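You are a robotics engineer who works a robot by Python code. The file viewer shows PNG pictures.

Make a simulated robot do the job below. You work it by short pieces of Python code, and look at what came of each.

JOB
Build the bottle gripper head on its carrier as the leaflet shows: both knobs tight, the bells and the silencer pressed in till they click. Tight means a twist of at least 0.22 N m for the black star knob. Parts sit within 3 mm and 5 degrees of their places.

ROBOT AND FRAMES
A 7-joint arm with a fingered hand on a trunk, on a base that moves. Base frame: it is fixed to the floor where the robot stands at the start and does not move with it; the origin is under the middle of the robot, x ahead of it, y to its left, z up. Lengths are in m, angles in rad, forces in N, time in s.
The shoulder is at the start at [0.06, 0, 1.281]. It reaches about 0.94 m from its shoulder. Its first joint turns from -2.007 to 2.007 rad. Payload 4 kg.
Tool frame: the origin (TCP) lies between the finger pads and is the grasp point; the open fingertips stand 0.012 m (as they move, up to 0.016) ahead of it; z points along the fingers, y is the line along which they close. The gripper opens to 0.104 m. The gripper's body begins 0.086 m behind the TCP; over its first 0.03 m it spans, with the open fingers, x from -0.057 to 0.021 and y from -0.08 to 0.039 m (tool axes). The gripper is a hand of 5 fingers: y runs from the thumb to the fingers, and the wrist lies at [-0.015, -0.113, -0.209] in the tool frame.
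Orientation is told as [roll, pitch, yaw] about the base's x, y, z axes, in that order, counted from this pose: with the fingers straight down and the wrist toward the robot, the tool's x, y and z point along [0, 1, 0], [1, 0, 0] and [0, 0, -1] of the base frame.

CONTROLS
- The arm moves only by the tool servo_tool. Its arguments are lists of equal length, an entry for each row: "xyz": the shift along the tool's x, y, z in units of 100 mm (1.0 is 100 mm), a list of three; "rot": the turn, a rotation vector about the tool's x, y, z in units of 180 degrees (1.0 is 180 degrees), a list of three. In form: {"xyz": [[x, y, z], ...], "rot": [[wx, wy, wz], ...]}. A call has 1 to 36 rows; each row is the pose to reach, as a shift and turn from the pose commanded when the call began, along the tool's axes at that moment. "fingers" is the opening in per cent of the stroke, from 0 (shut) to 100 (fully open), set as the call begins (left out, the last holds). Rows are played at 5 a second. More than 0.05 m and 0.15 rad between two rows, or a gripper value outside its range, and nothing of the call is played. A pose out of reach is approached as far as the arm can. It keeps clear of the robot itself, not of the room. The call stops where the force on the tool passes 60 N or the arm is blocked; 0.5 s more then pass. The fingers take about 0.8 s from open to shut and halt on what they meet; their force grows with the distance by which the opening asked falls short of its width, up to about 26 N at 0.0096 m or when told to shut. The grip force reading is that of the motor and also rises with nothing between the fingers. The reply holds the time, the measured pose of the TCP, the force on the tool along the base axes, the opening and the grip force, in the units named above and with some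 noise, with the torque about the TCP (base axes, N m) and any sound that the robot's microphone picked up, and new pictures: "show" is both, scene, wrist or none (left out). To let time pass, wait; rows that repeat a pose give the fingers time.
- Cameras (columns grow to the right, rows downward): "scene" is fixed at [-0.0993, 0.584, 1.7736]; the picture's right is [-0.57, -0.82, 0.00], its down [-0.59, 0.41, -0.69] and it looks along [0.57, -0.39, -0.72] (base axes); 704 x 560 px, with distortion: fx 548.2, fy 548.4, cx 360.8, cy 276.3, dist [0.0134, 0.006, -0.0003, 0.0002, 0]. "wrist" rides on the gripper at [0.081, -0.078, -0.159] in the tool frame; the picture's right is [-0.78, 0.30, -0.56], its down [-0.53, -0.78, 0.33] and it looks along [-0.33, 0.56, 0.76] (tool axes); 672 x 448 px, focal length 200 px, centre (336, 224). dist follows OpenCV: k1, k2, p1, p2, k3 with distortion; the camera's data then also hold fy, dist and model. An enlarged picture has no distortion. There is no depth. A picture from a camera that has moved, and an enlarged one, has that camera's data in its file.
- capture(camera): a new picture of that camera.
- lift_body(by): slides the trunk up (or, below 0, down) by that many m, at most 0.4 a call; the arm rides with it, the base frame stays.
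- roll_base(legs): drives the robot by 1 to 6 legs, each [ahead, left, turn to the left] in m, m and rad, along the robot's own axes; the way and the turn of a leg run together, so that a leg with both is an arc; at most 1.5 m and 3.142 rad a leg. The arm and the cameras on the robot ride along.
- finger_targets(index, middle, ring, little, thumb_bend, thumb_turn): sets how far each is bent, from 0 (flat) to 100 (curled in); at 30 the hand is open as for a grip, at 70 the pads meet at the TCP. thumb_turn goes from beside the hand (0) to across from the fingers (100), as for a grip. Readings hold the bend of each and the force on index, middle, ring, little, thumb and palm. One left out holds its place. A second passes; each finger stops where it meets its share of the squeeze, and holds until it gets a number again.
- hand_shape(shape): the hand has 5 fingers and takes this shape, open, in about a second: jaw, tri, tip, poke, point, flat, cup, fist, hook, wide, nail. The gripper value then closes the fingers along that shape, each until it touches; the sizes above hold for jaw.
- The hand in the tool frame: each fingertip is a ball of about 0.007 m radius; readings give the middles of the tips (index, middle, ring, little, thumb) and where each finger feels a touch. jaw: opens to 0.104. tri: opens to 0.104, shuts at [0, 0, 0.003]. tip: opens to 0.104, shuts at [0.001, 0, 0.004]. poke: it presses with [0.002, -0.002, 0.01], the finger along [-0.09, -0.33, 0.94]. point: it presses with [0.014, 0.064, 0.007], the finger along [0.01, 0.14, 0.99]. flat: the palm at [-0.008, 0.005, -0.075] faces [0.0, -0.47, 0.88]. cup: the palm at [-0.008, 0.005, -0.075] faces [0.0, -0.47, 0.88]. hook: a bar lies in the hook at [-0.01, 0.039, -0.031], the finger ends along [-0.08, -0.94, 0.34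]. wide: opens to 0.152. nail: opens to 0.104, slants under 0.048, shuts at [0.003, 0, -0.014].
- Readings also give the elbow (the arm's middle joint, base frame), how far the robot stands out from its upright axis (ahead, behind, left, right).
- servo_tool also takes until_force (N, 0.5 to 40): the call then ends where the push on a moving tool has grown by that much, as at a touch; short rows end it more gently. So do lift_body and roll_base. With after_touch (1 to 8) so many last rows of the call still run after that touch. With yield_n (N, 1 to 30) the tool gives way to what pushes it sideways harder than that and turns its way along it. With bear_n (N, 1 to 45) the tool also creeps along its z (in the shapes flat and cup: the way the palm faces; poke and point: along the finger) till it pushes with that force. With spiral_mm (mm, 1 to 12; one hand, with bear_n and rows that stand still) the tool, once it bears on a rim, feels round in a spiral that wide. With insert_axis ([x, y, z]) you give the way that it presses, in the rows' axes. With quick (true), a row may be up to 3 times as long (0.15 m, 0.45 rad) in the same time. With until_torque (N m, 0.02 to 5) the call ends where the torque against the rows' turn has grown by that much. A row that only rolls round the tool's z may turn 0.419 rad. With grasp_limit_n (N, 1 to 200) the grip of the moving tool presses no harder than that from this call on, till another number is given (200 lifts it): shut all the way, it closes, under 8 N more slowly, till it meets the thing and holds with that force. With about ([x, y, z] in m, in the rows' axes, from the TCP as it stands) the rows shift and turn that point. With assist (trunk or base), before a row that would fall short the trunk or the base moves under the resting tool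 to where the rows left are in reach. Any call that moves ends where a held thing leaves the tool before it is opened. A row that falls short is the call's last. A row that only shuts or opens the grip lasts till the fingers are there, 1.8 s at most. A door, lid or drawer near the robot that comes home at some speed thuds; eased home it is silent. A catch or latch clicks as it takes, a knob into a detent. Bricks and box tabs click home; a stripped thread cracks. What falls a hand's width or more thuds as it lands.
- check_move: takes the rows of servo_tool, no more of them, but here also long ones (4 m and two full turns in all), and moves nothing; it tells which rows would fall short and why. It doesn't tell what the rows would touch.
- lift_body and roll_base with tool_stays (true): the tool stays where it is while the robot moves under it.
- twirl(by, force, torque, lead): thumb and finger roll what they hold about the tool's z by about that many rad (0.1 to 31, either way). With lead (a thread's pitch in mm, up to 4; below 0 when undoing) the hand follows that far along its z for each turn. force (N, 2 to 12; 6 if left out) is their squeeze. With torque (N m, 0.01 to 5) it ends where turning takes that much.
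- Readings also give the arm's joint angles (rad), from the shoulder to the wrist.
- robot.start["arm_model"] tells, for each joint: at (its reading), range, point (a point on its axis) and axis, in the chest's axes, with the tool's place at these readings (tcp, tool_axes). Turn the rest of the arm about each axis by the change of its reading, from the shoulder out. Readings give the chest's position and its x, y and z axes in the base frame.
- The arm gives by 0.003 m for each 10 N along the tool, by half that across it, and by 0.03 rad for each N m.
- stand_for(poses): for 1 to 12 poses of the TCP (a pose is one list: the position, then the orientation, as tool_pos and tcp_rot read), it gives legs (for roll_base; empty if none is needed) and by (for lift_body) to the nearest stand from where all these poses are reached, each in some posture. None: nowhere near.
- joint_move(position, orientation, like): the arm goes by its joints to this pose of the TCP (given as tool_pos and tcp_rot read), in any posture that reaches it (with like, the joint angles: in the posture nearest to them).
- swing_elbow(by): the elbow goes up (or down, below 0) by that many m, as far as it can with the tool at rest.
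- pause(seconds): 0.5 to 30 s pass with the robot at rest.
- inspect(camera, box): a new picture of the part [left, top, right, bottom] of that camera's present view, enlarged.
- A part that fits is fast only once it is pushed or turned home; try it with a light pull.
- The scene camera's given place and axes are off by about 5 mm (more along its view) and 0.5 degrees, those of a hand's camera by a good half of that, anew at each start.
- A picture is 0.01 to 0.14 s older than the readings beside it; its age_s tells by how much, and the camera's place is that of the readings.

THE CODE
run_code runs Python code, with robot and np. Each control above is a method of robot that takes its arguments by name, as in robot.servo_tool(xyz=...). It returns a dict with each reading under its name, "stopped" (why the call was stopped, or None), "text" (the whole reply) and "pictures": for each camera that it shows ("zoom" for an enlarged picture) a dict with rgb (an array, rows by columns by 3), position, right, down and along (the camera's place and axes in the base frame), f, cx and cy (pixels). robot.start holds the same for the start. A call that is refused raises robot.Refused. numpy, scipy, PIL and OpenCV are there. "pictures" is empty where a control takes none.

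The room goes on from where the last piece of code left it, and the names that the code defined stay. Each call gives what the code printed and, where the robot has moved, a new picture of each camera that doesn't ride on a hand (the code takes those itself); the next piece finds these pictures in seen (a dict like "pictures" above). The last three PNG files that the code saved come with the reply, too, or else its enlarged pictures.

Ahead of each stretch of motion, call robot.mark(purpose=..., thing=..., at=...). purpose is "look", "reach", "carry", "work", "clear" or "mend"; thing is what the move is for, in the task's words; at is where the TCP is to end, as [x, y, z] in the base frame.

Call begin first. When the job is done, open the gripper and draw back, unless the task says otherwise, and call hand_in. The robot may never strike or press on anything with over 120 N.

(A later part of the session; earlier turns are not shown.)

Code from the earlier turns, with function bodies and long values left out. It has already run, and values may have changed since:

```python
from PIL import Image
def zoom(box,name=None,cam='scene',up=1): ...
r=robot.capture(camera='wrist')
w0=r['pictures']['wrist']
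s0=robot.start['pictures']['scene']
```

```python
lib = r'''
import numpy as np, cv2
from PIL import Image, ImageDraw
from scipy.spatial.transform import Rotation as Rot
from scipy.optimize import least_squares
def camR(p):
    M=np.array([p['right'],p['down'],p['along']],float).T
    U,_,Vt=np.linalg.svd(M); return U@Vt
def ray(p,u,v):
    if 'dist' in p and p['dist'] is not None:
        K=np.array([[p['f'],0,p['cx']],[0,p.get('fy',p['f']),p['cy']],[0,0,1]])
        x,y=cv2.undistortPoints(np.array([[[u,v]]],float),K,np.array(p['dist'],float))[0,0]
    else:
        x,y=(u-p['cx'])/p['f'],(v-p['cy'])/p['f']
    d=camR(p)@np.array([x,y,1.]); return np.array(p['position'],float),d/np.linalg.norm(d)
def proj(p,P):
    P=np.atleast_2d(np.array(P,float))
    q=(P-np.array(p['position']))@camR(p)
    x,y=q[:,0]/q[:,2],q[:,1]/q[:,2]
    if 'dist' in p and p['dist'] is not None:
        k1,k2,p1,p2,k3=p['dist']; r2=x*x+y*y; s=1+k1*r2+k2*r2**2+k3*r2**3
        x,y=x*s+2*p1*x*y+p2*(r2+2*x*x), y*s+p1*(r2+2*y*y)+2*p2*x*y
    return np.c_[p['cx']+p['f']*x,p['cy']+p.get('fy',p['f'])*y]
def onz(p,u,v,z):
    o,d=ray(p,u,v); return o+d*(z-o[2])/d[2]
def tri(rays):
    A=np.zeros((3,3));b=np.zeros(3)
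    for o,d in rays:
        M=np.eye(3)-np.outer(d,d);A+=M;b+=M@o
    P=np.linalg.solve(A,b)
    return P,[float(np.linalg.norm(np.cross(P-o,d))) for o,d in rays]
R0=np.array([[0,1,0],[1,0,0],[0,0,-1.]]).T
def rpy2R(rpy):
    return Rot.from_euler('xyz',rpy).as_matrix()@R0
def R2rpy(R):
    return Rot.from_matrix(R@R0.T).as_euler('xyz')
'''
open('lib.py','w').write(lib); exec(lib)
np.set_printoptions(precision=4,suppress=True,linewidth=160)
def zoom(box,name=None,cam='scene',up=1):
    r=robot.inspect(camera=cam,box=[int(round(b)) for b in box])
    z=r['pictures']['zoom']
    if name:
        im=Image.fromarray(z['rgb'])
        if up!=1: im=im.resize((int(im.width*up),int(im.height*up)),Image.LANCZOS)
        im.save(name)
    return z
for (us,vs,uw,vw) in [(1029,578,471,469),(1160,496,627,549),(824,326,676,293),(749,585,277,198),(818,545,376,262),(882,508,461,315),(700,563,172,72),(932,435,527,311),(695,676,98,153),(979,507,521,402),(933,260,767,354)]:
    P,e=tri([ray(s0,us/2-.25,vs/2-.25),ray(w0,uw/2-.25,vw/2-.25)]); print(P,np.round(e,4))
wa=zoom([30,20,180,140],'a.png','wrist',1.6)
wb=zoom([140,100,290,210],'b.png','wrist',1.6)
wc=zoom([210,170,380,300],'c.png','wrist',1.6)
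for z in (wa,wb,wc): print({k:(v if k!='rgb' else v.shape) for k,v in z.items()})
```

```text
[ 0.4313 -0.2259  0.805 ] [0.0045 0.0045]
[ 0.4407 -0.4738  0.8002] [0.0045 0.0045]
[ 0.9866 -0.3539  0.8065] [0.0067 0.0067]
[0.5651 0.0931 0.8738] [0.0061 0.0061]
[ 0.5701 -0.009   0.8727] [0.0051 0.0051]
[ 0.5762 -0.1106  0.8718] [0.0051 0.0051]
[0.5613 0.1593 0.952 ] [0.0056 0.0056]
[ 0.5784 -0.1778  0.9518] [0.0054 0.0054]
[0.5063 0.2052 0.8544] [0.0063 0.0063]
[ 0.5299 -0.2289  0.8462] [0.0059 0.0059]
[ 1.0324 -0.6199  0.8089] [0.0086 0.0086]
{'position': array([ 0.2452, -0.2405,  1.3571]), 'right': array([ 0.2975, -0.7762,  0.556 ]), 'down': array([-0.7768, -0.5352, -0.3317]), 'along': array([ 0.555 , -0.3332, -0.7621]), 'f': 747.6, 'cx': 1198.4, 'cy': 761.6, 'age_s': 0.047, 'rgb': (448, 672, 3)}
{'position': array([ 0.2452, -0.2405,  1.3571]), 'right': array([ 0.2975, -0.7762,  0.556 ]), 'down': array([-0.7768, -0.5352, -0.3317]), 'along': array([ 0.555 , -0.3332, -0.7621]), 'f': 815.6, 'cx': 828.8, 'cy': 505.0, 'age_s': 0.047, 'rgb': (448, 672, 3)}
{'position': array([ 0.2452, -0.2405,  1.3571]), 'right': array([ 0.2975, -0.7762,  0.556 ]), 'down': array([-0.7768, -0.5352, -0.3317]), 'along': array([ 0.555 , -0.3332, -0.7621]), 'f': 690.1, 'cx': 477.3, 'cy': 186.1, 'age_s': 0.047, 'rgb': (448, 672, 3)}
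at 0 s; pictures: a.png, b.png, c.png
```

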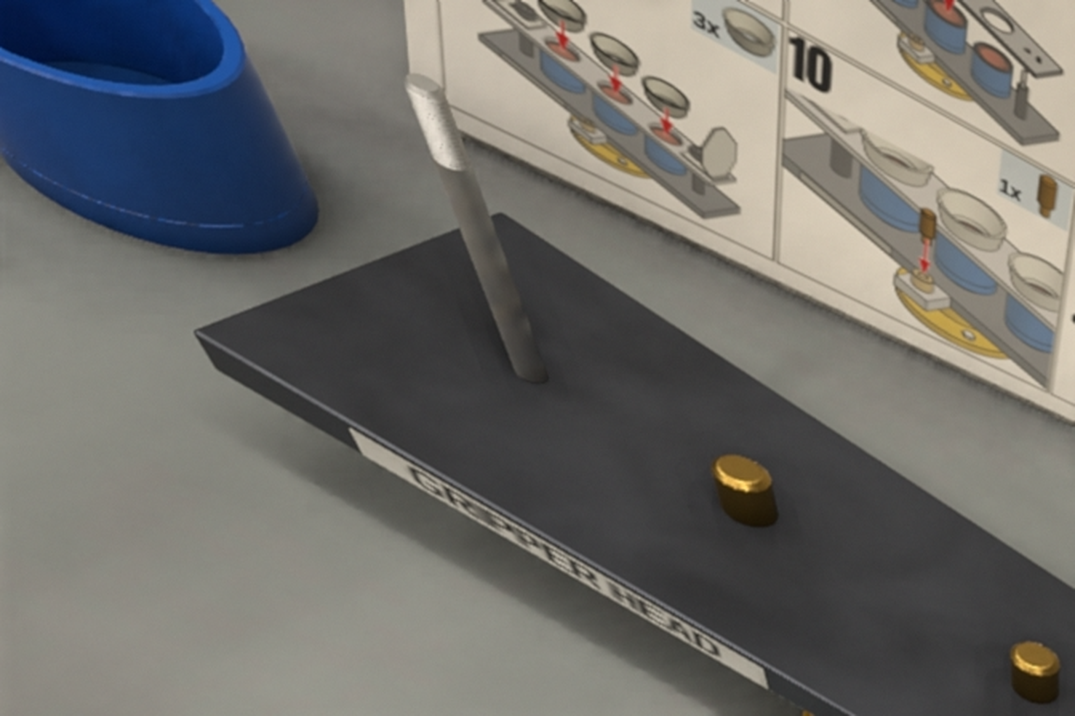

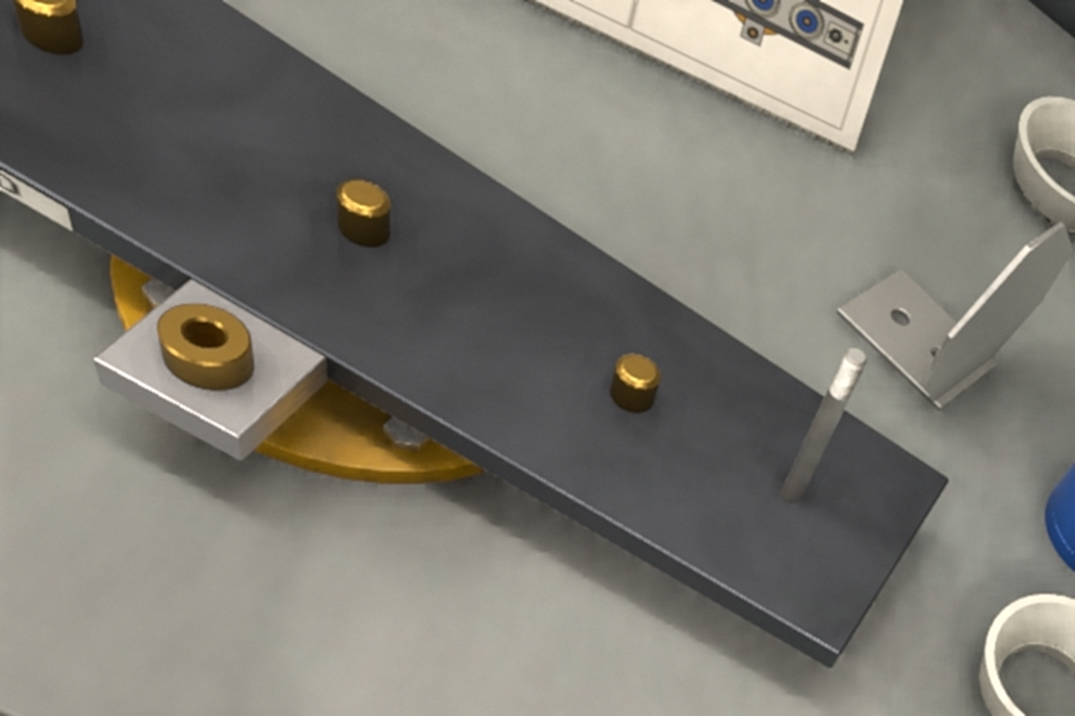

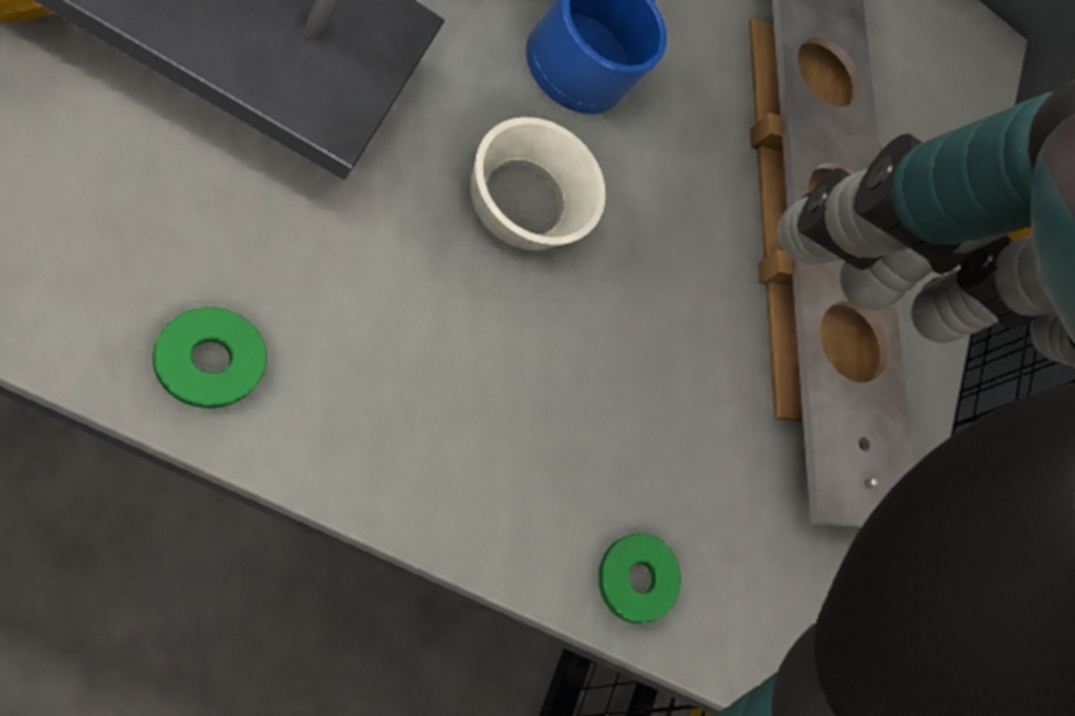

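```python
A=[];B=[];C=[]
for i in range(12):
    r=robot.inspect(camera='wrist',box=[200,200,312,275])
    z=r['pictures']['zoom']
    A.append(np.r_[z['position'],z['along'],z['f'],z['cx'],z['cy']])
print(np.array(A)); print(r.keys()); print(r['text'])
r=robot.capture(camera='scene'); print(r.keys(), r['text'])
r=robot.check_move(xyz=[[0,0,0.1]],rot=[[0,0,0]]); print(r)
import time
```

```text
[[   0.2452   -0.2405    1.3571    0.555    -0.3332   -0.7621 1196.2     813.9     143.4   ]
 [   0.2452   -0.2405    1.3571    0.555    -0.3332   -0.7621 1196.2     813.9     143.4   ]
 [   0.2452   -0.2405    1.3571    0.555    -0.3332   -0.7621 1196.2     813.9     143.4   ]
 [   0.2452   -0.2405    1.3571    0.555    -0.3332   -0.7621 1196.2     813.9     143.4   ]
 [   0.2452   -0.2405    1.3571    0.555    -0.3332   -0.7621 1196.2     813.9     143.4   ]
 [   0.2452   -0.2405    1.3571    0.555    -0.3332   -0.7621 1196.2     813.9     143.4   ]
 [   0.2452   -0.2405    1.3571    0.555    -0.3332   -0.7621 1196.2     813.9     143.4   ]
 [   0.2452   -0.2405    1.3571    0.555    -0.3332   -0.7621 1196.2     813.9     143.4   ]
 [   0.2452   -0.2405    1.3571    0.555    -0.3332   -0.7621 1196.2     813.9     143.4   ]
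 [   0.2452   -0.2405    1.3571    0.555    -0.3332   -0.7621 1196.2     813.9     143.4   ]
 [   0.2452   -0.2405    1.3571    0.555    -0.3332   -0.7621 1196.2     813.9     143.4   ]
 [   0.2452   -0.2405    1.3571    0.555    -0.3332   -0.7621 1196.2     813.9     143.4   ]]
dict_keys(['stopped', 'text', '5.97 times; it has an f, cx and cy of its own', 'pictures'])
5.97 times; it has an f, cx and cy of its own
dict_keys(['stopped', 'text', 'taken', 'pictures']) taken
{'stopped': None, 'text': 'every row is in reach\nfingertips at the last pose, as now bent (base frame): [[0.38, -0.315, 1.184], [0.381, -0.332, 1.183], [0.381, -0.349, 1.187], [0.379, -0.364, 1.206], [0.263, -0.321, 1.185]]', 'every row is in reach': '', 'fingertips at the last pose, as now bent (base frame)': [[0.38, -0.315, 1.184], [0.381, -0.332, 1.183], [0.381, -0.349, 1.187], [0.379, -0.364, 1.206], [0.263, -0.321, 1.185]], 'pictures': {}}
at 0 s; pictures: scene, 028_zoom.png, 029_zoom.png, 030_zoom.png
```

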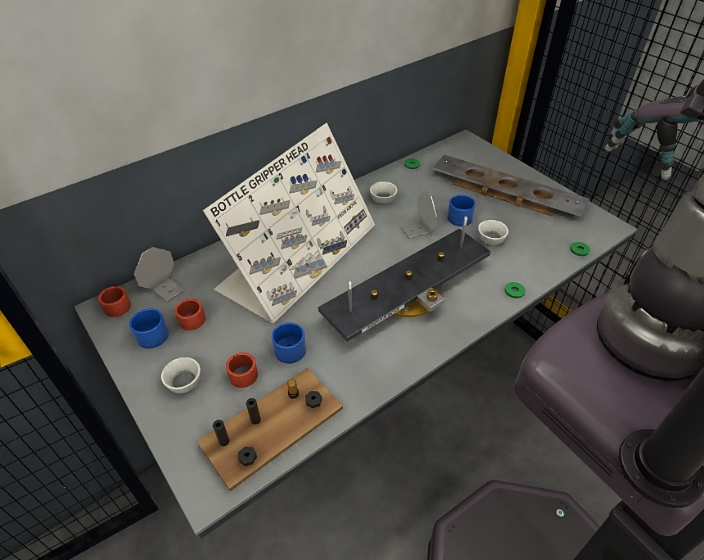

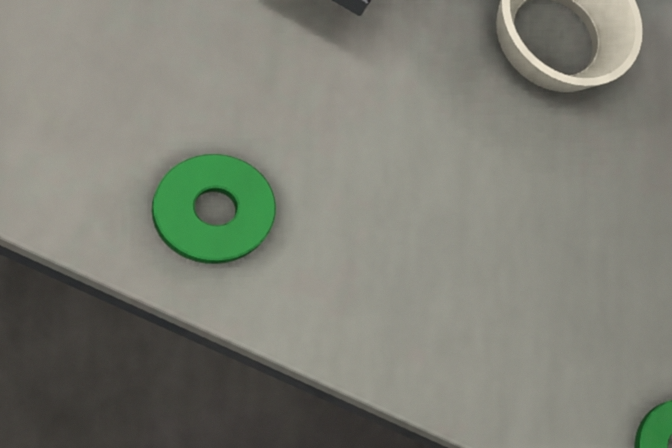

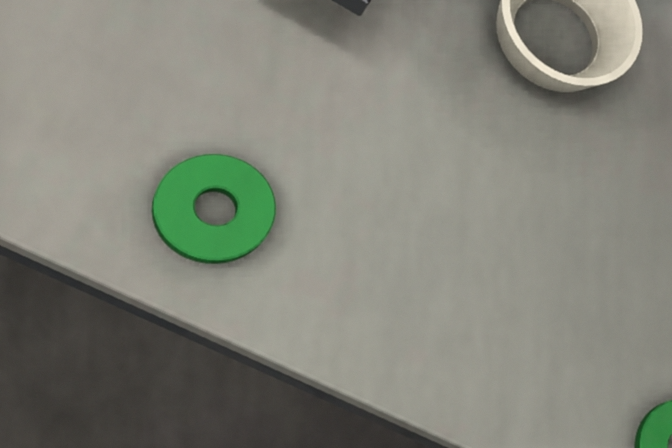

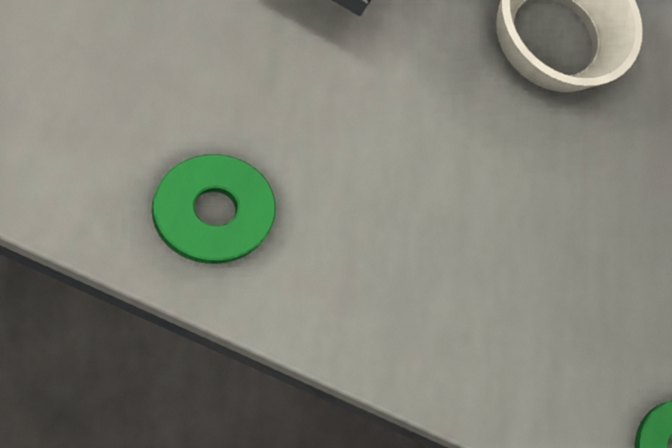

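```python
lib2 = r'''
import pickle, time
def tiny(): Image.new('RGB',(8,8)).save('t.png')
def mosaic(cam,box,S=6):
    # undistorted mosaic of box (in the camera's plain pixels)
    W,H=(704,560) if cam=='scene' else (672,448)
    tw,th=int(np.ceil(W/S)),int(np.ceil(H/S))
    l,t,r_,b=[float(x) for x in box]
    l=max(l,0);t=max(t,0);r_=min(r_,W);b=min(b,H)
    nx=max(1,int(np.ceil((r_-l-tw)/(tw-8)))+1); ny=max(1,int(np.ceil((b-t-th)/(th-8)))+1)
    xs=np.linspace(l,r_-tw,nx) if nx>1 else [(l+r_-tw)/2]
    ys=np.linspace(t,b-th,ny) if ny>1 else [(t+b-th)/2]
    tiles=[]
    for y in ys:
        for x in xs:
            x0=int(np.clip(round(x),0,W-tw));y0=int(np.clip(round(y),0,H-th))
            tiles.append(robot.inspect(camera=cam,box=[x0,y0,x0+tw,y0+th])['pictures']['zoom'])
    f=tiles[0]['f']
    if len(tiles)==1:
        p=dict(tiles[0]); p['cam']=cam; return p
    ext=np.array([[-z['cx']/z['f'],-z['cy']/z['f'],(z['rgb'].shape[1]-z['cx'])/z['f'],(z['rgb'].shape[0]-z['cy'])/z['f']] for z in tiles])
    cx=-ext[:,0].min()*f; cy=-ext[:,1].min()*f
    w=int(ext[:,2].max()*f+cx); h=int(ext[:,3].max()*f+cy)
    acc=np.zeros((h,w,3),np.float32); wt=np.zeros((h,w),np.float32)
    for z in tiles:
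        s=f/z['f']; hh,ww=z['rgb'].shape[:2]
        ox=cx+s*(0.5-z['cx'])-0.5; oy=cy+s*(0.5-z['cy'])-0.5
        X0=max(0,int(ox));Y0=max(0,int(oy));X1=min(w,int(ox+s*ww)+1);Y1=min(h,int(oy+s*hh)+1)
        M=np.array([[s,0,ox-X0],[0,s,oy-Y0]])
        k=np.minimum.outer(np.minimum(np.arange(hh),np.arange(hh)[::-1]),np.minimum(np.arange(ww),np.arange(ww)[::-1])).astype(np.float32)
        k=np.clip(k/25,1e-3,1)**2
        im=cv2.warpAffine(z['rgb'].astype(np.float32),M,(X1-X0,Y1-Y0),flags=cv2.INTER_CUBIC,borderMode=cv2.BORDER_REPLICATE)
        kk=cv2.warpAffine(k,M,(X1-X0,Y1-Y0))
        acc[Y0:Y1,X0:X1]+=im*kk[...,None]; wt[Y0:Y1,X0:X1]+=kk
    p={k:tiles[0][k] for k in ('position','right','down','along')}
    p.update(f=f,cx=cx,cy=cy,cam=cam,rgb=np.clip(acc/np.maximum(wt,1e-9)[...,None],0,255).astype(np.uint8))
    return p
CAL={'scene':np.zeros(6),'wrist':np.zeros(6)}   # shift (camera axes), turn (camera axes)
def cal(p,c=None):
    c=CAL[p['cam']] if c is None else c
    R=camR(p); q=dict(p); q['position']=np.array(p['position'])+R@c[:3]
    R2=R@Rot.from_rotvec(c[3:]).as_matrix()
    q['right'],q['down'],q['along']=R2.T
    return q
def circ(c,r,axis=(0,0,1),n=72):
    a=np.array(axis,float);a/=np.linalg.norm(a)
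    e1=np.cross(a,[0,1,0] if abs(a[1])<.9 else [1,0,0]);e1/=np.linalg.norm(e1);e2=np.cross(a,e1)
    t=np.arange(n)*2*np.pi/n
    return np.array(c,float)+r*(np.outer(np.cos(t),e1)+np.outer(np.sin(t),e2))
def rev(c,prof,axis=(0,0,1),n=72):
    a=np.array(axis,float);a=a/np.linalg.norm(a)
    return np.vstack([circ(np.array(c,float)+a*h,r,a,n) for r,h in prof])
def hull(uv):
    i=cv2.convexHull((uv-uv.mean(0)).astype(np.float32),returnPoints=False,clockwise=False)[:,0]
    V=uv[i]; E=np.roll(V,-1,0)-V; L=np.linalg.norm(E,axis=1); k=L>1e-3
    V,E,L=V[k],E[k],L[k]
    N=np.c_[E[:,1],-E[:,0]]/L[:,None]
    if np.sum(N*(V-uv.mean(0)))<0: N=-N
    return V,E,L,N
def sdist(uv,pts):
    V,E,L,N=hull(uv)
    return (pts@N.T-np.sum(N*V,1)).max(1)
def samples(uv,step=4):
    V,E,L,N=hull(uv); cum=np.r_[0,np.cumsum(L)]
    s=np.arange(step/2,cum[-1],step); i=np.searchsorted(cum,s,side='right')-1
    return V[i]+E[i]*((s-cum[i])/L[i])[:,None],N[i]
def bil(im,X,Y):
    return cv2.remap(im,(X-0.5).astype(np.float32),(Y-0.5).astype(np.float32),cv2.INTER_LINEAR,borderMode=cv2.BORDER_REPLICATE).astype(np.float32)
def findedges(p,P,N,w,chan=None,thr=3.0):
    # chan: None -> any colour step; else weights (3): inside has the higher value
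    h,wd=p['rgb'].shape[:2]
    if len(P)==0: return np.zeros((0,2)),np.zeros(0,bool)
    x0=int(max(0,P[:,0].min()-w-10));x1=int(min(wd,P[:,0].max()+w+10));y0=int(max(0,P[:,1].min()-w-10));y1=int(min(h,P[:,1].max()+w+10))
    if x1-x0<4 or y1-y0<4: return P.copy(),np.zeros(len(P),bool)
    im=p['rgb'][y0:y1,x0:x1].astype(np.float32)
    t=np.arange(-w-2,w+2.01,0.5); T=np.c_[-N[:,1],N[:,0]]; pr=0
    for k in (-1.5,-.5,.5,1.5):
        X=P[:,0,None]+N[:,0,None]*t+k*T[:,0,None]-x0; Y=P[:,1,None]+N[:,1,None]*t+k*T[:,1,None]-y0
        pr=pr+bil(im,X,Y)/4
    if callable(chan): pr=chan(pr); g=-(pr[:,4:]-pr[:,:-4])/2
    else:
        d=(pr[:,4:]-pr[:,:-4])/2
        g=np.linalg.norm(d,axis=2) if chan is None else -(d@np.array(chan,float))
    tt=t[2:-2]
    sc=g*np.exp(-0.5*(tt/(0.9*w))**2); i=np.clip(sc.argmax(1),1,len(tt)-2); a=np.arange(len(P))
    for _ in range(2):
        i=np.clip(i+(g[a,i+1]>g[a,i])*1-(g[a,i-1]>g[a,i])*1*(g[a,i+1]<=g[a,i]),1,len(tt)-2)
    gm,g0,gp=g[a,i-1],g[a,i],g[a,i+1]; den=gm-2*g0+gp
    off=np.where(den<-1e-6,0.5*(gm-gp)/np.minimum(den,-1e-6),0).clip(-1,1)*0.5
    Q=P+N*(tt[i]+off)[:,None]
    ok=(g0>thr)&(g0>=gm)&(g0>=gp)&(Q[:,0]>3)&(Q[:,0]<wd-3)&(Q[:,1]>3)&(Q[:,1]<h-3)&(P[:,0]>3)&(P[:,0]<wd-3)&(P[:,1]>3)&(P[:,1]<h-3)
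    return Q,ok
def fit(feats,x0,ws=(12,6,3,2.5),prior=None,verbose=True,step=4):
    # feats: list of dict(p=pic, f=lambda x:3D points, chan, keep=lambda P,N:mask, thr)
    x=np.array(x0,float); cams=[cal(F['p']) for F in feats]
    for w in ws:
        obs=[]
        for F,c in zip(feats,cams):
            P,N=samples(proj(c,F['f'](x)),step)
            if F.get('keep') is not None:
                k=F['keep'](P,N);P,N=P[k],N[k]
            Q,ok=findedges(F['p'],P,N,w,F.get('chan'),F.get('thr',3.0)); obs.append(Q[ok]); F['Q']=Q[ok]; F['n']=len(P)
        def res(y):
            r=[sdist(proj(c,F['f'](y)),Q) for F,c,Q in zip(feats,cams,obs) if len(Q)]
            if prior is not None: r.append((y-np.array(x0))/np.array(prior))
            return np.concatenate(r)
        s=least_squares(res,x,loss='cauchy',f_scale=max(0.7,w/5),x_scale=1e-3,diff_step=None,jac=lambda y:np.array([(res(y+d)-res(y-d))/2e-5 for d in np.eye(len(y))*1e-5]).T,max_nfev=25)
        x=s.x
    info=[]
    for F,c in zip(feats,cams):
        F['uv']=proj(c,F['f'](x)); d=sdist(F['uv'],F['Q']) if len(F['Q']) else np.zeros(0); F['d']=d
        info.append('%d/%d:%.2f'%((abs(d)<1.2).sum(),F['n'],np.median(abs(d)) if len(d) else -1))
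    if verbose: print('fit',x,' '.join(info))
    return x
def drawfit(feats,size=420,pad=25,gain=1.0):
    out=[];seenp=[]
    for F in feats:
        if any(F['p'] is q for q in seenp): continue
        seenp.append(F['p']); G=[g for g in feats if g['p'] is F['p']]
        uv=np.vstack([g['uv'] for g in G]); c=(uv.min(0)+uv.max(0))/2; half=(uv.max(0)-uv.min(0)).max()/2+pad
        s=size/(2*half); M=np.array([[s,0,size/2-s*c[0]+s*.5-.5],[0,s,size/2-s*c[1]+s*.5-.5]])
        im=cv2.warpAffine(F['p']['rgb'],M,(size,size),flags=cv2.INTER_CUBIC)
        im=np.clip(im.astype(np.float32)*gain,0,255).astype(np.uint8)
        tf=lambda q:((q-c)*s+size/2-.5)
        for g in G:
            P,_=samples(g['uv'],max(1.0,7/s))
            for q in tf(P): cv2.circle(im,tuple(np.round(q*16).astype(int).tolist()),8,(255,255,0),-1,cv2.LINE_AA,4)
            if 'Q' in g:
                for q,d in zip(tf(g['Q']),g['d']):
                    if abs(d)>1.2: cv2.circle(im,tuple(np.round(q*16).astype(int).tolist()),8,(255,0,255),-1,cv2.LINE_AA,4)
        out.append(im)
    return out
def sheet(ims,name='a.png',cols=3):
    h=max(i.shape[0] for i in ims);w=max(i.shape[1] for i in ims); cols=min(cols,len(ims)); rows=-(-len(ims)//cols)
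    S=np.zeros((rows*h,cols*w,3),np.uint8)
    for k,i in enumerate(ims): S[k//cols*h:k//cols*h+i.shape[0],k%cols*w:k%cols*w+i.shape[1]]=i
    Image.fromarray(S).save(name)
def crop(p,P,half,size=420,pts=None,gain=1.0,grid=False):
    # crop round a 3D point (half in m) or a pixel (half in px)
    c_=cal(p)
    if len(P)==3:
        c=proj(c_,P)[0]; half=half*p['f']/((np.array(P)-c_['position'])@c_['along'])
    else: c=np.array(P,float)
    s=size/(2*half); M=np.array([[s,0,size/2-s*c[0]+s*.5-.5],[0,s,size/2-s*c[1]+s*.5-.5]])
    src=p['rgb'] if s>0.7 else cv2.GaussianBlur(p['rgb'],(0,0),0.4/s)
    im=cv2.warpAffine(src,M,(size,size),flags=cv2.INTER_CUBIC)
    im=np.clip(im.astype(np.float32)*gain,0,255).astype(np.uint8)
    if pts is not None:
        for q in (proj(c_,pts)-c)*s+size/2-.5:
            if np.all(abs(q)<5000): cv2.circle(im,tuple(np.round(q*16).astype(int).tolist()),10,(255,255,0),-1,cv2.LINE_AA,4)
    return im
GREEN=(-.5,1,-.5);BLUE=(-.7,-.3,1);RED=(1,-.5,-.5);LIGHT=(.33,.33,.33);DARK=(-.33,-.33,-.33)
'''
open('lib2.py','w').write(lib2); exec(lib2)
t0=time.time()
S0=mosaic('scene',[60,105,690,545]); print(S0['rgb'].shape,time.time()-t0)
W0=mosaic('wrist',[0,0,420,360]); print(W0['rgb'].shape,time.time()-t0)
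pickle.dump((S0,W0),open('m0.pkl','wb'))
Image.fromarray(S0['rgb']).resize((S0['rgb'].shape[1]//3,S0['rgb'].shape[0]//3),Image.LANCZOS).save('a.png')
print(S0['f'],S0['cx'],S0['cy'])
```

```text
(2637, 3764, 3) 58.874643325805664
(2150, 2510, 3) 80.37417650222778
3290.5 1798.4 1027.898137120171
at 0 s; pictures: a.png
```

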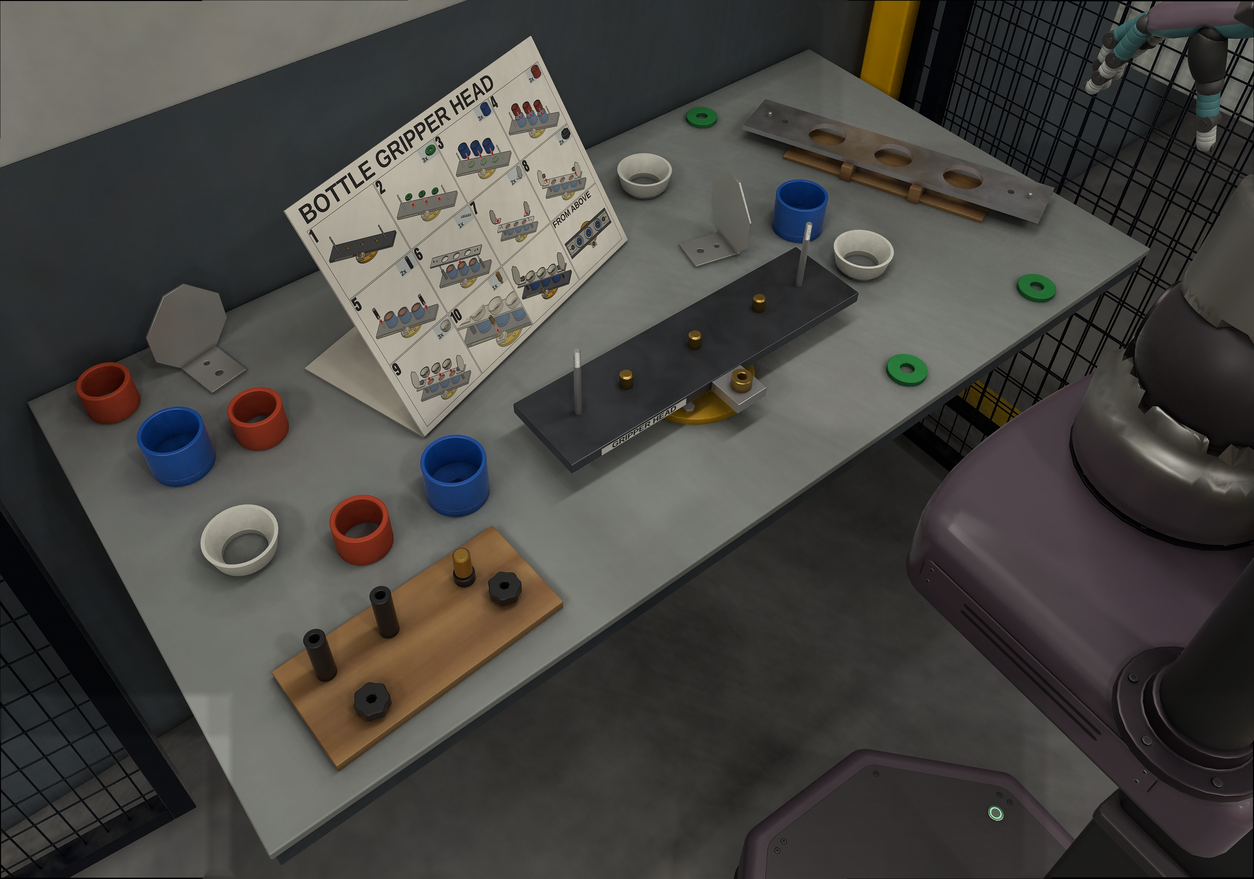

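```python
sa=zoom([310,205,500,345]); sa['cam']='scene'
for z in (wa,wb,wc): z['cam']='wrist'
k=1/1.6
OB={ 'FL':[(sa,219*k,822*k),(wa,195*k,332*k)],'BL':[(sa,48*k,641*k),(wa,501*k,212*k)],
 'BR':[(sa,886*k,176*k),(wb,948*k,480*k)],'FR':[(sa,1070*k,311*k),(wb,835*k,654*k)],
 'n1':[(sa,381*k,549*k),(wa,740*k,469*k)],'n2':[(sa,586*k,432*k),(wb,362*k,194*k)],'n3':[(sa,776*k,324*k),(wb,637*k,367*k)],
 's1':[(sa,235*k,481*k),(wa,421*k,83*k)],'s2':[(sa,923*k,104*k),(wb,855*k,357*k)],'so':[(sa,725*k,555*k),(wb,203*k,331*k)],
 'b1':[(sa,715*k,643*k),(wb,95*k,360*k)],'b2':[(sa,797*k,590*k),(wb,239*k,438*k)],'lf':[(sa,385*k,151*k),(wb,856*k,150*k)],
 'gA':[(S0,907*3,368*3),(wc,210*k,353*k)],'gB':[(S0,1036*3,286*3),(wc,641*k,576*k)],'tBR':[(S0,808*3,49*3),(wc,1027*k,41*k)],'tFR':[(S0,1148*3,248*3),(wc,722*k,709*k)]}
names=list(OB)
P0=np.array([tri([ray(p,u,v) for p,u,v in OB[n]])[0] for n in names])
def res(x):
    cs={'scene':x[:6],'wrist':x[6:12]}; P=dict(zip(names,x[12:].reshape(-1,3))); r=[]
    for n in names:
        for p,u,v in OB[n]: r+=list((proj(cal(p,cs[p['cam']]),P[n])[0]-[u,v])/p['f']/(0.0005 if p['cam']=='scene' else 0.0012))
    r+=list(x[:12]/np.array([.003,.003,.006,.005,.005,.005,.002,.002,.003,.003,.003,.003]))
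    for g in (['FL','BL','BR','FR'],['n1','n2','n3'],['s1','s2'],['gA','gB'],['tBR','tFR']):
        zz=np.array([P[n][2] for n in g]); r+=list((zz-zz.mean())/0.0003)
    return np.array(r)
s=least_squares(res,np.r_[np.zeros(12),P0.ravel()],loss='soft_l1')
print(s.x[:6],s.x[6:12],np.abs(s.fun).max(),s.cost)
LM=dict(zip(names,s.x[12:].reshape(-1,3)))
for n in names: print(n,LM[n])
CAL['scene']=s.x[:6].copy();CAL['wrist']=s.x[6:12].copy()
print(np.sqrt(np.diag(np.linalg.inv(s.jac.T@s.jac)))[:18])
tp=np.array([0.3224,-0.3212,1.1986]); ft=np.array(robot.start['fingertips']); Rw=rpy2R([0,0,0])
tips=tp+ft@Rw.T
pts=np.vstack([circ(t,0.007,cal(S0)['position']-t,24) for t in tips])
ptw=np.vstack([circ(t,0.007,cal(W0)['position']-t,24) for t in tips])
sheet([crop(S0,tp,0.08,600,pts,1.3),crop(W0,tp,0.075,600,ptw)])
```

```text
[-0.0007  0.0054  0.0096  0.017   0.0011  0.0082] [ 0.0014 -0.0003 -0.0017  0.0011 -0.0009 -0.0008] 75.19677962654968 141.5689875085919
FL [0.5067 0.2009 0.868 ]
BL [0.6129 0.2059 0.8682]
BR [ 0.6329 -0.2248  0.8681]
FR [ 0.5265 -0.2286  0.8681]
n1 [0.5659 0.0887 0.8869]
n2 [ 0.5703 -0.0115  0.8869]
n3 [ 0.5752 -0.1112  0.8869]
s1 [0.5618 0.1552 0.9652]
s2 [ 0.5777 -0.1787  0.9651]
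so [ 0.4921 -0.015   0.8841]
b1 [0.472  0.0047 0.8664]
b2 [ 0.4747 -0.0375  0.8663]
lf [ 0.8125 -0.0936  0.8224]
gA [ 0.4321 -0.2256  0.8195]
gB [ 0.4393 -0.467   0.8194]
tBR [ 0.8852 -0.5493  0.9206]
tFR [ 0.3683 -0.4847  0.9208]
[0.003  0.0052 0.0099 0.0042 0.0033 0.0033 0.0026 0.002  0.0036 0.0029 0.0026 0.0028 0.0041 0.0044 0.0061 0.0049 0.0046 0.0061]
at 0 s; pictures: a.png
```

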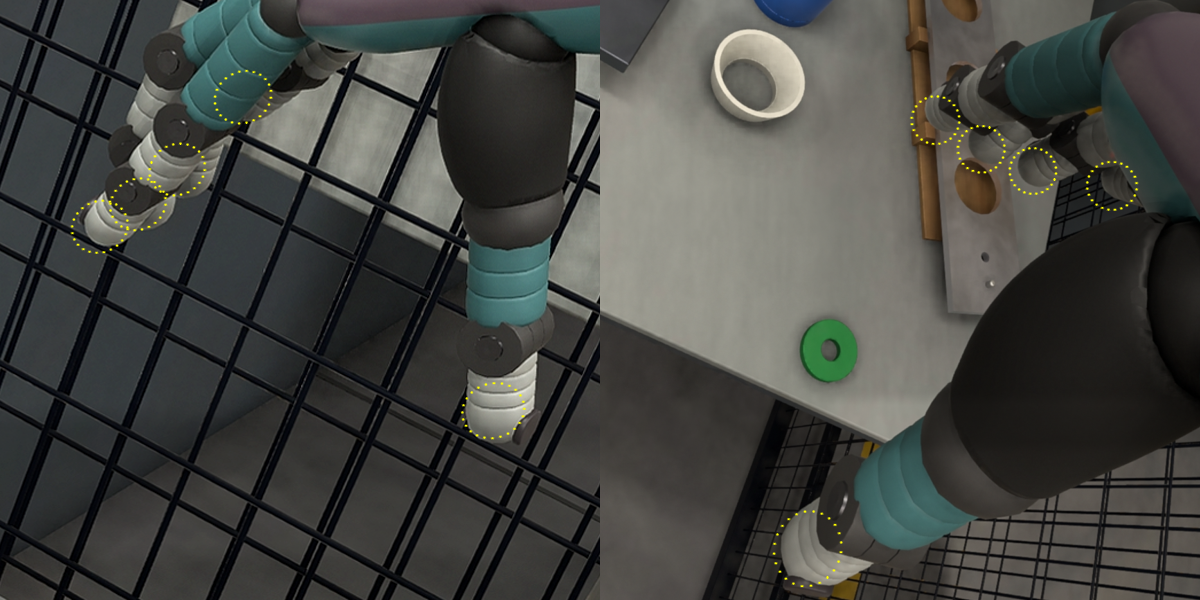

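```python
def uncrop(p,P,half,size,u,v):
    c_=cal(p); c=proj(c_,P)[0]; half=half*p['f']/((np.array(P)-c_['position'])@c_['along']); s=size/(2*half)
    return c+(np.array([u,v])+.5-size/2)/s
FT=[(S0,tips[4],uncrop(S0,tp,.08,600,493,409)),(S0,tips[0],uncrop(S0,tp,.08,600,106,221)),(W0,tips[4],uncrop(W0,tp,.075,600,210,549)),(W0,tips[0],uncrop(W0,tp,.075,600,338,120))]
OB.pop('tFR'); names=list(OB)
P0=np.array([tri([ray(p,u,v) for p,u,v in OB[n]])[0] for n in names])
def res(x):
    cs={'scene':x[:6],'wrist':x[6:12]}; P=dict(zip(names,x[12:].reshape(-1,3))); r=[]
    for n in names:
        for p,u,v in OB[n]: r+=list((proj(cal(p,cs[p['cam']]),P[n])[0]-[u,v])/p['f']/(0.0005 if p['cam']=='scene' else 0.0012))
    for p,T,uv in FT:
        c=cal(p,cs[p['cam']]); r+=list((proj(c,T)[0]-uv)/p['f']*((T-c['position'])@c['along'])/0.0015)
    r+=list(x[:12]/np.array([.003,.003,.006,.006,.006,.006,.002,.002,.003,.0035,.0035,.0035]))
    for g in (['FL','BL','BR','FR'],['n1','n2','n3'],['s1','s2'],['gA','gB']):
        zz=np.array([P[n][2] for n in g]); r+=list((zz-zz.mean())/0.0003)
    r.append((P['gA'][2]-0.007-P['tBR'][2])/0.002)
    return np.array(r)
s=least_squares(res,np.r_[np.zeros(12),P0.ravel()],loss='soft_l1')
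print(s.x[:6],s.x[6:12],np.abs(s.fun).max(),s.cost)
LM=dict(zip(names,s.x[12:].reshape(-1,3)))
for n in names: print(n,LM[n])
CAL['scene']=s.x[:6].copy();CAL['wrist']=s.x[6:12].copy()
print(np.sqrt(np.diag(np.linalg.inv(s.jac.T@s.jac)))[:18]); tiny()
```

```text
[-0.0012  0.001   0.002   0.0094 -0.0011  0.0041] [ 0.0001  0.0002  0.0004 -0.0002 -0.0011 -0.0027] 1.5694508388373343 4.565686260923603
FL [0.5078 0.2039 0.8606]
BL [0.615  0.2092 0.8606]
BR [ 0.6358 -0.2248  0.8606]
FR [ 0.5285 -0.229   0.8606]
n1 [0.5676 0.0908 0.8799]
n2 [ 0.5722 -0.01    0.8799]
n3 [ 0.5773 -0.1105  0.8799]
s1 [0.5635 0.1577 0.959 ]
s2 [ 0.5801 -0.1784  0.9589]
so [ 0.4931 -0.0139  0.8778]
b1 [0.4728 0.0059 0.86  ]
b2 [ 0.4755 -0.0366  0.8599]
lf [ 0.8176 -0.0922  0.8126]
gA [ 0.4328 -0.2261  0.8125]
gB [ 0.4406 -0.4693  0.8124]
tBR [ 1.0508 -0.6322  0.8048]
[0.0029 0.0024 0.0053 0.0024 0.0025 0.0032 0.001  0.0011 0.0019 0.0024 0.0026 0.0032 0.003  0.0026 0.0033 0.0034 0.0028 0.0033]
at 0 s; pictures: t.png
```

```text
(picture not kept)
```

```python
ZT=0.805
cS=cal(S0)
PX={'gA':(907,370),'gB':(1036,288),'gC':(702,117),'b1':(455,475),'b2':(176,446),'b3':(800,210),'r1':(362,530),'r2':(258,419),'r3':(108,393),'w1':(240,541),'w2':(863,255),'w3':(645,176)}
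DIM={'g':(0.024,0.007,0.008,GREEN),'b':(0.033,0.058,0.029,BLUE),'r':(0.028,0.046,0.023,RED)}
PART={};ims=[]
for n,(u,v) in PX.items():
    if n[0]=='w': continue
    R_,H_,ri,ch=DIM[n[0]]
    c=onz(cS,u*3,v*3,ZT+H_/2)
    fe=[dict(p=S0,f=lambda x:rev([x[0],x[1],ZT],[(x[2],0),(x[2],x[3])]),chan=ch)]
    x=fit(fe,[c[0],c[1],R_,H_],ws=(16,10,5,2.5),verbose=False)
    fe.append(dict(p=S0,f=lambda x:circ([x[0],x[1],ZT+x[3]],x[4]),chan=DARK,thr=1.0))
    x=fit(fe,list(x)+[ri],ws=(6,3,2.5)); PART[n]=x; print(n)
    ims+=drawfit(fe,300,12,1.3)
sheet(ims,cols=3)
```

```text
fit [ 0.4326 -0.2282  0.0237  0.0063  0.0085] 86/87:0.08 25/29:0.18
gA
fit [ 0.4397 -0.4711  0.0237  0.0065  0.0084] 81/81:0.10 24/27:0.20
gB
fit [ 0.9908 -0.3578  0.0236  0.0068  0.0084] 63/63:0.09 20/20:0.28
gC
fit [0.5862 0.302  0.0347 0.0539 0.0303] 182/184:0.09 121/122:0.12
b1
fit [0.7968 0.534  0.0347 0.0541 0.0304] 185/186:0.11 117/119:0.12
b2
fit [ 0.7124 -0.3046  0.0346  0.0542  0.0302] 141/147:0.11 88/88:0.13
b3
fit [0.585  0.4146 0.0298 0.0406 0.0239] 160/160:0.08 101/101:0.21
r1
fit [0.7897 0.4437 0.0298 0.0408 0.0239] 148/148:0.11 90/90:0.09
r2
fit [0.9263 0.5713 0.0298 0.0409 0.0239] 148/148:0.11 87/88:0.11
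r3
at 0 s; pictures: a.png
```

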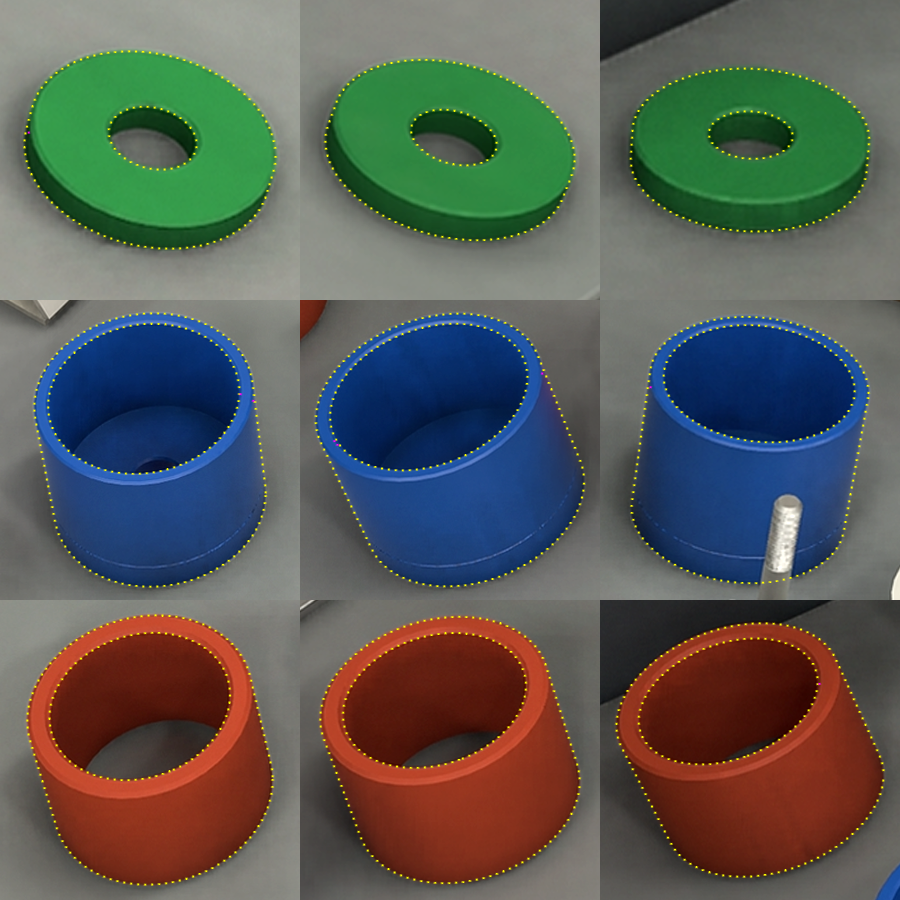

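```python
def cropg(p,c,half,size=560,gain=1.3,st=50):
    im=crop(p,c,half,size,gain=gain); s=size/(2*half)
    for g in range(int((c[0]-half)//st+1)*st,int(c[0]+half),st):
        X=int((g-c[0])*s+size/2); cv2.line(im,(X,0),(X,8),(0,255,255),1); cv2.putText(im,str(g),(X-16,20),0,.38,(0,255,255),1)
    for g in range(int((c[1]-half)//st+1)*st,int(c[1]+half),st):
        Y=int((g-c[1])*s+size/2); cv2.line(im,(0,Y),(8,Y),(0,255,255),1); cv2.putText(im,str(g),(10,Y+4),0,.38,(0,255,255),1)
    return im
sheet([crop(S0,(240*3,541*3),140,420,gain=1.2),crop(S0,(863*3,255*3),105,420,gain=1.2),crop(S0,(463*3,567*3),70,420,gain=1.8),crop(S0,(505*3,588*3),70,420,gain=2),crop(S0,(372*3,701*3),70,420,gain=2),crop(S0,(385*3,612*3),105,420,gain=2)],'a.png')
sheet([crop(S0,(195*3,338*3),200,600,gain=1.5),crop(S0,(718*3,220*3),150,600,gain=1.5)],'b.png')
sheet([crop(S0,(577*3,365*3),60,420,gain=1.3),crop(S0,(741*3,380*3),60,420,gain=1.3),crop(S0,(695*3,340*3),40,420,gain=1.6)],'c.png')
```

```text
at 0 s; pictures: a.png, b.png, c.png
```

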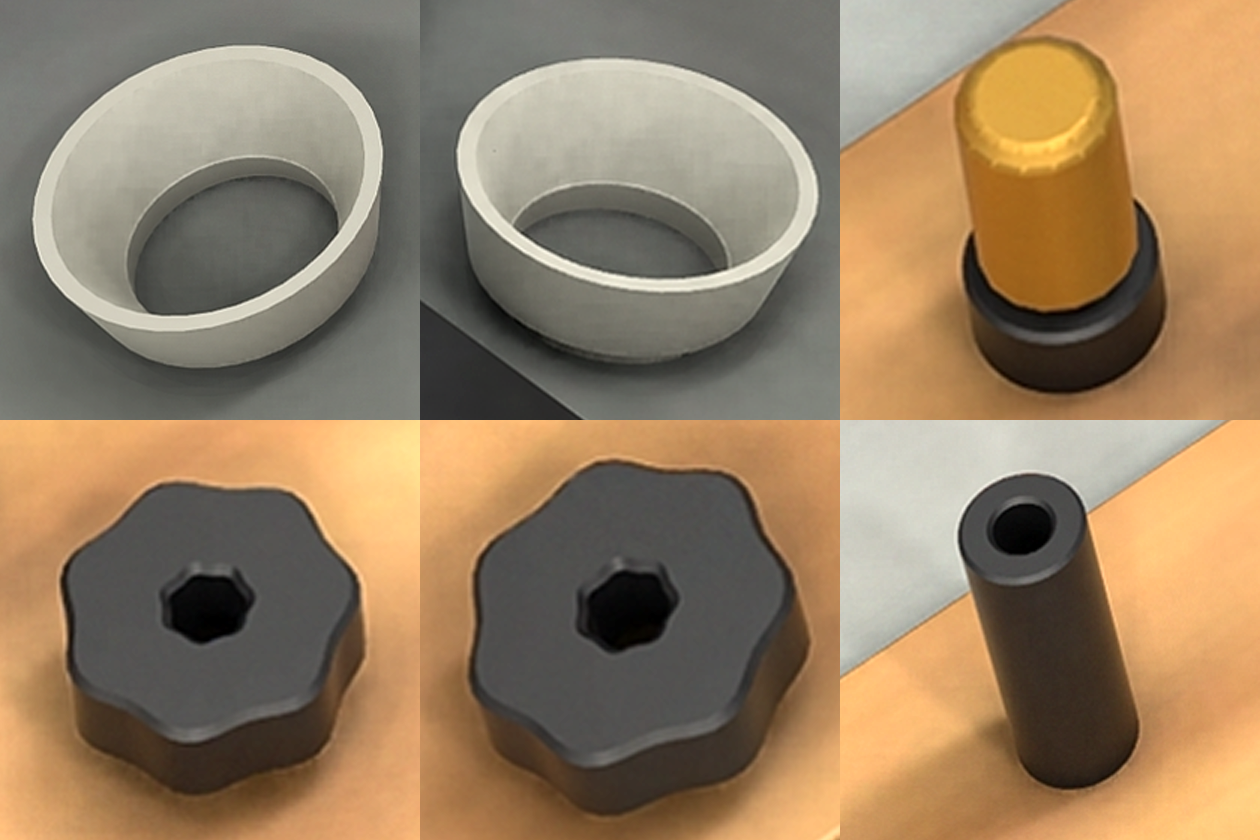

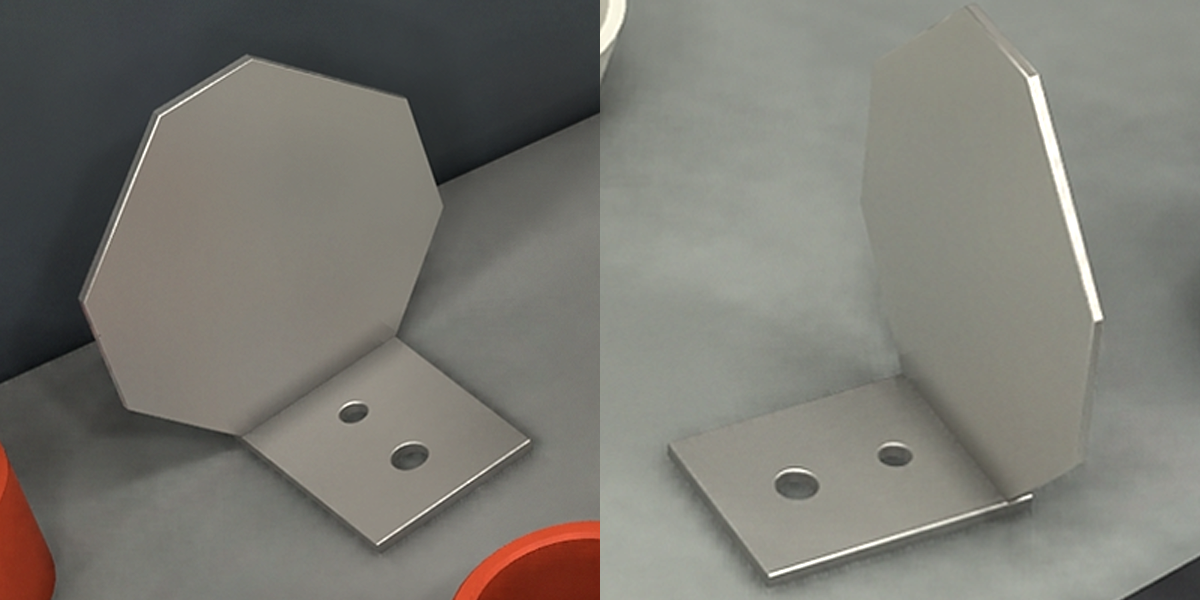

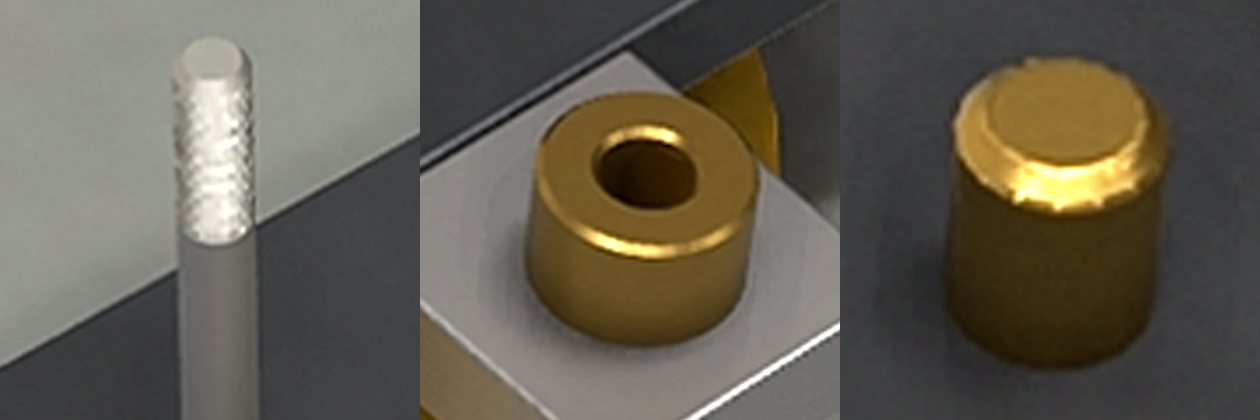

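```python
ims=[]
for n in ('w1','w2','w3'):
    u,v=PX[n]; c=onz(cS,u*3,v*3,ZT+0.02)
    fe=[dict(p=S0,f=lambda x:rev([x[0],x[1],ZT],[(x[4],0.008),(x[2],x[3])]),chan=LIGHT,keep=lambda P,N:N[:,1]<0.3)]
    x=fit(fe,[c[0],c[1],0.037,0.034,0.03],ws=(16,10,5),prior=[1,1,1,.001,.001],verbose=False)
    fe=[dict(p=S0,f=lambda x:circ([x[0],x[1],ZT+x[3]],x[2]),chan=LIGHT),dict(p=S0,f=lambda x:rev([x[0],x[1],ZT],[(x[4],x[5]),(x[2],x[3])]),chan=None),
        dict(p=S0,f=lambda x:circ([x[0],x[1],ZT],x[6]),chan=DARK,keep=lambda P,N:N[:,1]<-0.5),dict(p=S0,f=lambda x:circ([x[0],x[1],ZT+x[7]],x[6]),chan=DARK,keep=lambda P,N:N[:,1]<-0.5)]
    x=fit(fe,list(x)+[0.008,0.024,0.007],ws=(8,5,3,2.5),prior=[1,1,1,.01,.01,.003,.003,.003]); PART[n]=x
    ims+=drawfit(fe,400,12,1.1)
ZC=0.8606
for n in ('n1','n2','n3'):
    c=LM[n]; g=lambda x:rev([x[0],x[1],ZC],[(x[2],0),(x[2],x[3]-.002),(x[2]-.002,x[3])])
    fe=[dict(p=q,f=g,chan=(.8,.2,-1),thr=1.5) for q in (S0,W0)]
    x=fit(fe,[c[0],c[1],.0075,.019],ws=(6,3,2.5),step=2); PART[n]=x
for n in ('s1','s2'):
    c=LM[n]; g=lambda x:rev([x[0],x[1],ZC],[(x[2],0),(x[2],x[3]-.001),(x[2]-.001,x[3])])
    fe=[dict(p=q,f=g,chan=None,thr=1.5) for q in (S0,W0)]
    x=fit(fe,[c[0],c[1],.004,.098],ws=(4,3,2.5),step=2); PART[n]=x
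ims+=drawfit(fe,400,12,1.1)
sheet(ims,cols=3)
# tray
sb=zoom([185,355,355,495]); sb['cam']='scene'; cb=cal(sb)
print('tray bottom',onz(cb,307*k,873*k,ZT),onz(cb,1031*k,346*k,ZT))
for h in (0.012,0.014,0.016): print(h,[onz(cb,u*k,v*k,ZT+h) for u,v in ((302,859),(1031,326),(803,84),(93,556))])
# guides
def gp(c,half,u,v): return np.array(c)+(np.array([u,v])+.5-300)/(600/(2*half))
for nm,c,half,pp in (('L',(585,1014),200,[(376,546),(530,439),(396,335),(241,437),(409,455),(353,411)]),('R',(718*3,660),150,[(67,444),(168,577),(430,495),(304,374),(197,484),(295,454)])):
    print(nm,np.array([onz(cS,*gp(c,half,u,v),ZT+0.003) for u,v in pp]))
```

```text
fit [0.6431 0.5223 0.0388 0.0307 0.0219 0.0082 0.0237 0.0072] 165/166:0.10 166/166:0.10 37/37:0.05 37/37:0.04
fit [ 0.6029 -0.3168  0.0387  0.0308  0.0327  0.0065  0.0237  0.0071] 118/118:0.11 127/131:0.08 27/29:0.10 29/29:0.06
fit [ 0.905  -0.1845  0.0388  0.0309  0.0328  0.0066  0.0238  0.0072] 105/105:0.09 116/118:0.09 23/26:0.09 26/26:0.06
fit [0.5672 0.0905 0.0076 0.0193] 86/88:0.34 88/112:0.56
fit [ 0.5722 -0.0105  0.0076  0.0193] 83/85:0.28 76/92:0.47
fit [ 0.5771 -0.1116  0.0076  0.0191] 83/83:0.26 65/79:0.54
fit [0.5639 0.1577 0.0039 0.0984] 182/216:0.24 312/356:0.47
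fit [ 0.5802 -0.179   0.0039  0.0976] 203/213:0.21 135/167:0.29
tray bottom [0.3772 0.5432 0.805 ] [0.4008 0.2874 0.805 ]
0.012 [array([0.3756, 0.5432, 0.817 ]), array([0.4004, 0.2872, 0.817 ]), array([0.5176, 0.2988, 0.817 ]), array([0.4932, 0.5545, 0.817 ])]
0.014 [array([0.3746, 0.5433, 0.819 ]), array([0.3994, 0.2878, 0.819 ]), array([0.5163, 0.2994, 0.819 ]), array([0.492 , 0.5546, 0.819 ])]
0.016 [array([0.3737, 0.5434, 0.821 ]), array([0.3983, 0.2885, 0.821 ]), array([0.515, 0.3  , 0.821]), array([0.4907, 0.5547, 0.821 ])]
L [[0.8757 0.4707 0.808 ]
 [0.8891 0.4227 0.808 ]
 [0.9472 0.4378 0.808 ]
 [0.9342 0.486  0.808 ]
 [0.9021 0.4515 0.808 ]
 [0.9263 0.4579 0.808 ]]
R [[ 0.7737 -0.1462  0.808 ]
 [ 0.7252 -0.1369  0.808 ]
 [ 0.7134 -0.2018  0.808 ]
 [ 0.7622 -0.2054  0.808 ]
 [ 0.7461 -0.1616  0.808 ]
 [ 0.7416 -0.186   0.808 ]]
at 0 s; pictures: a.png
```

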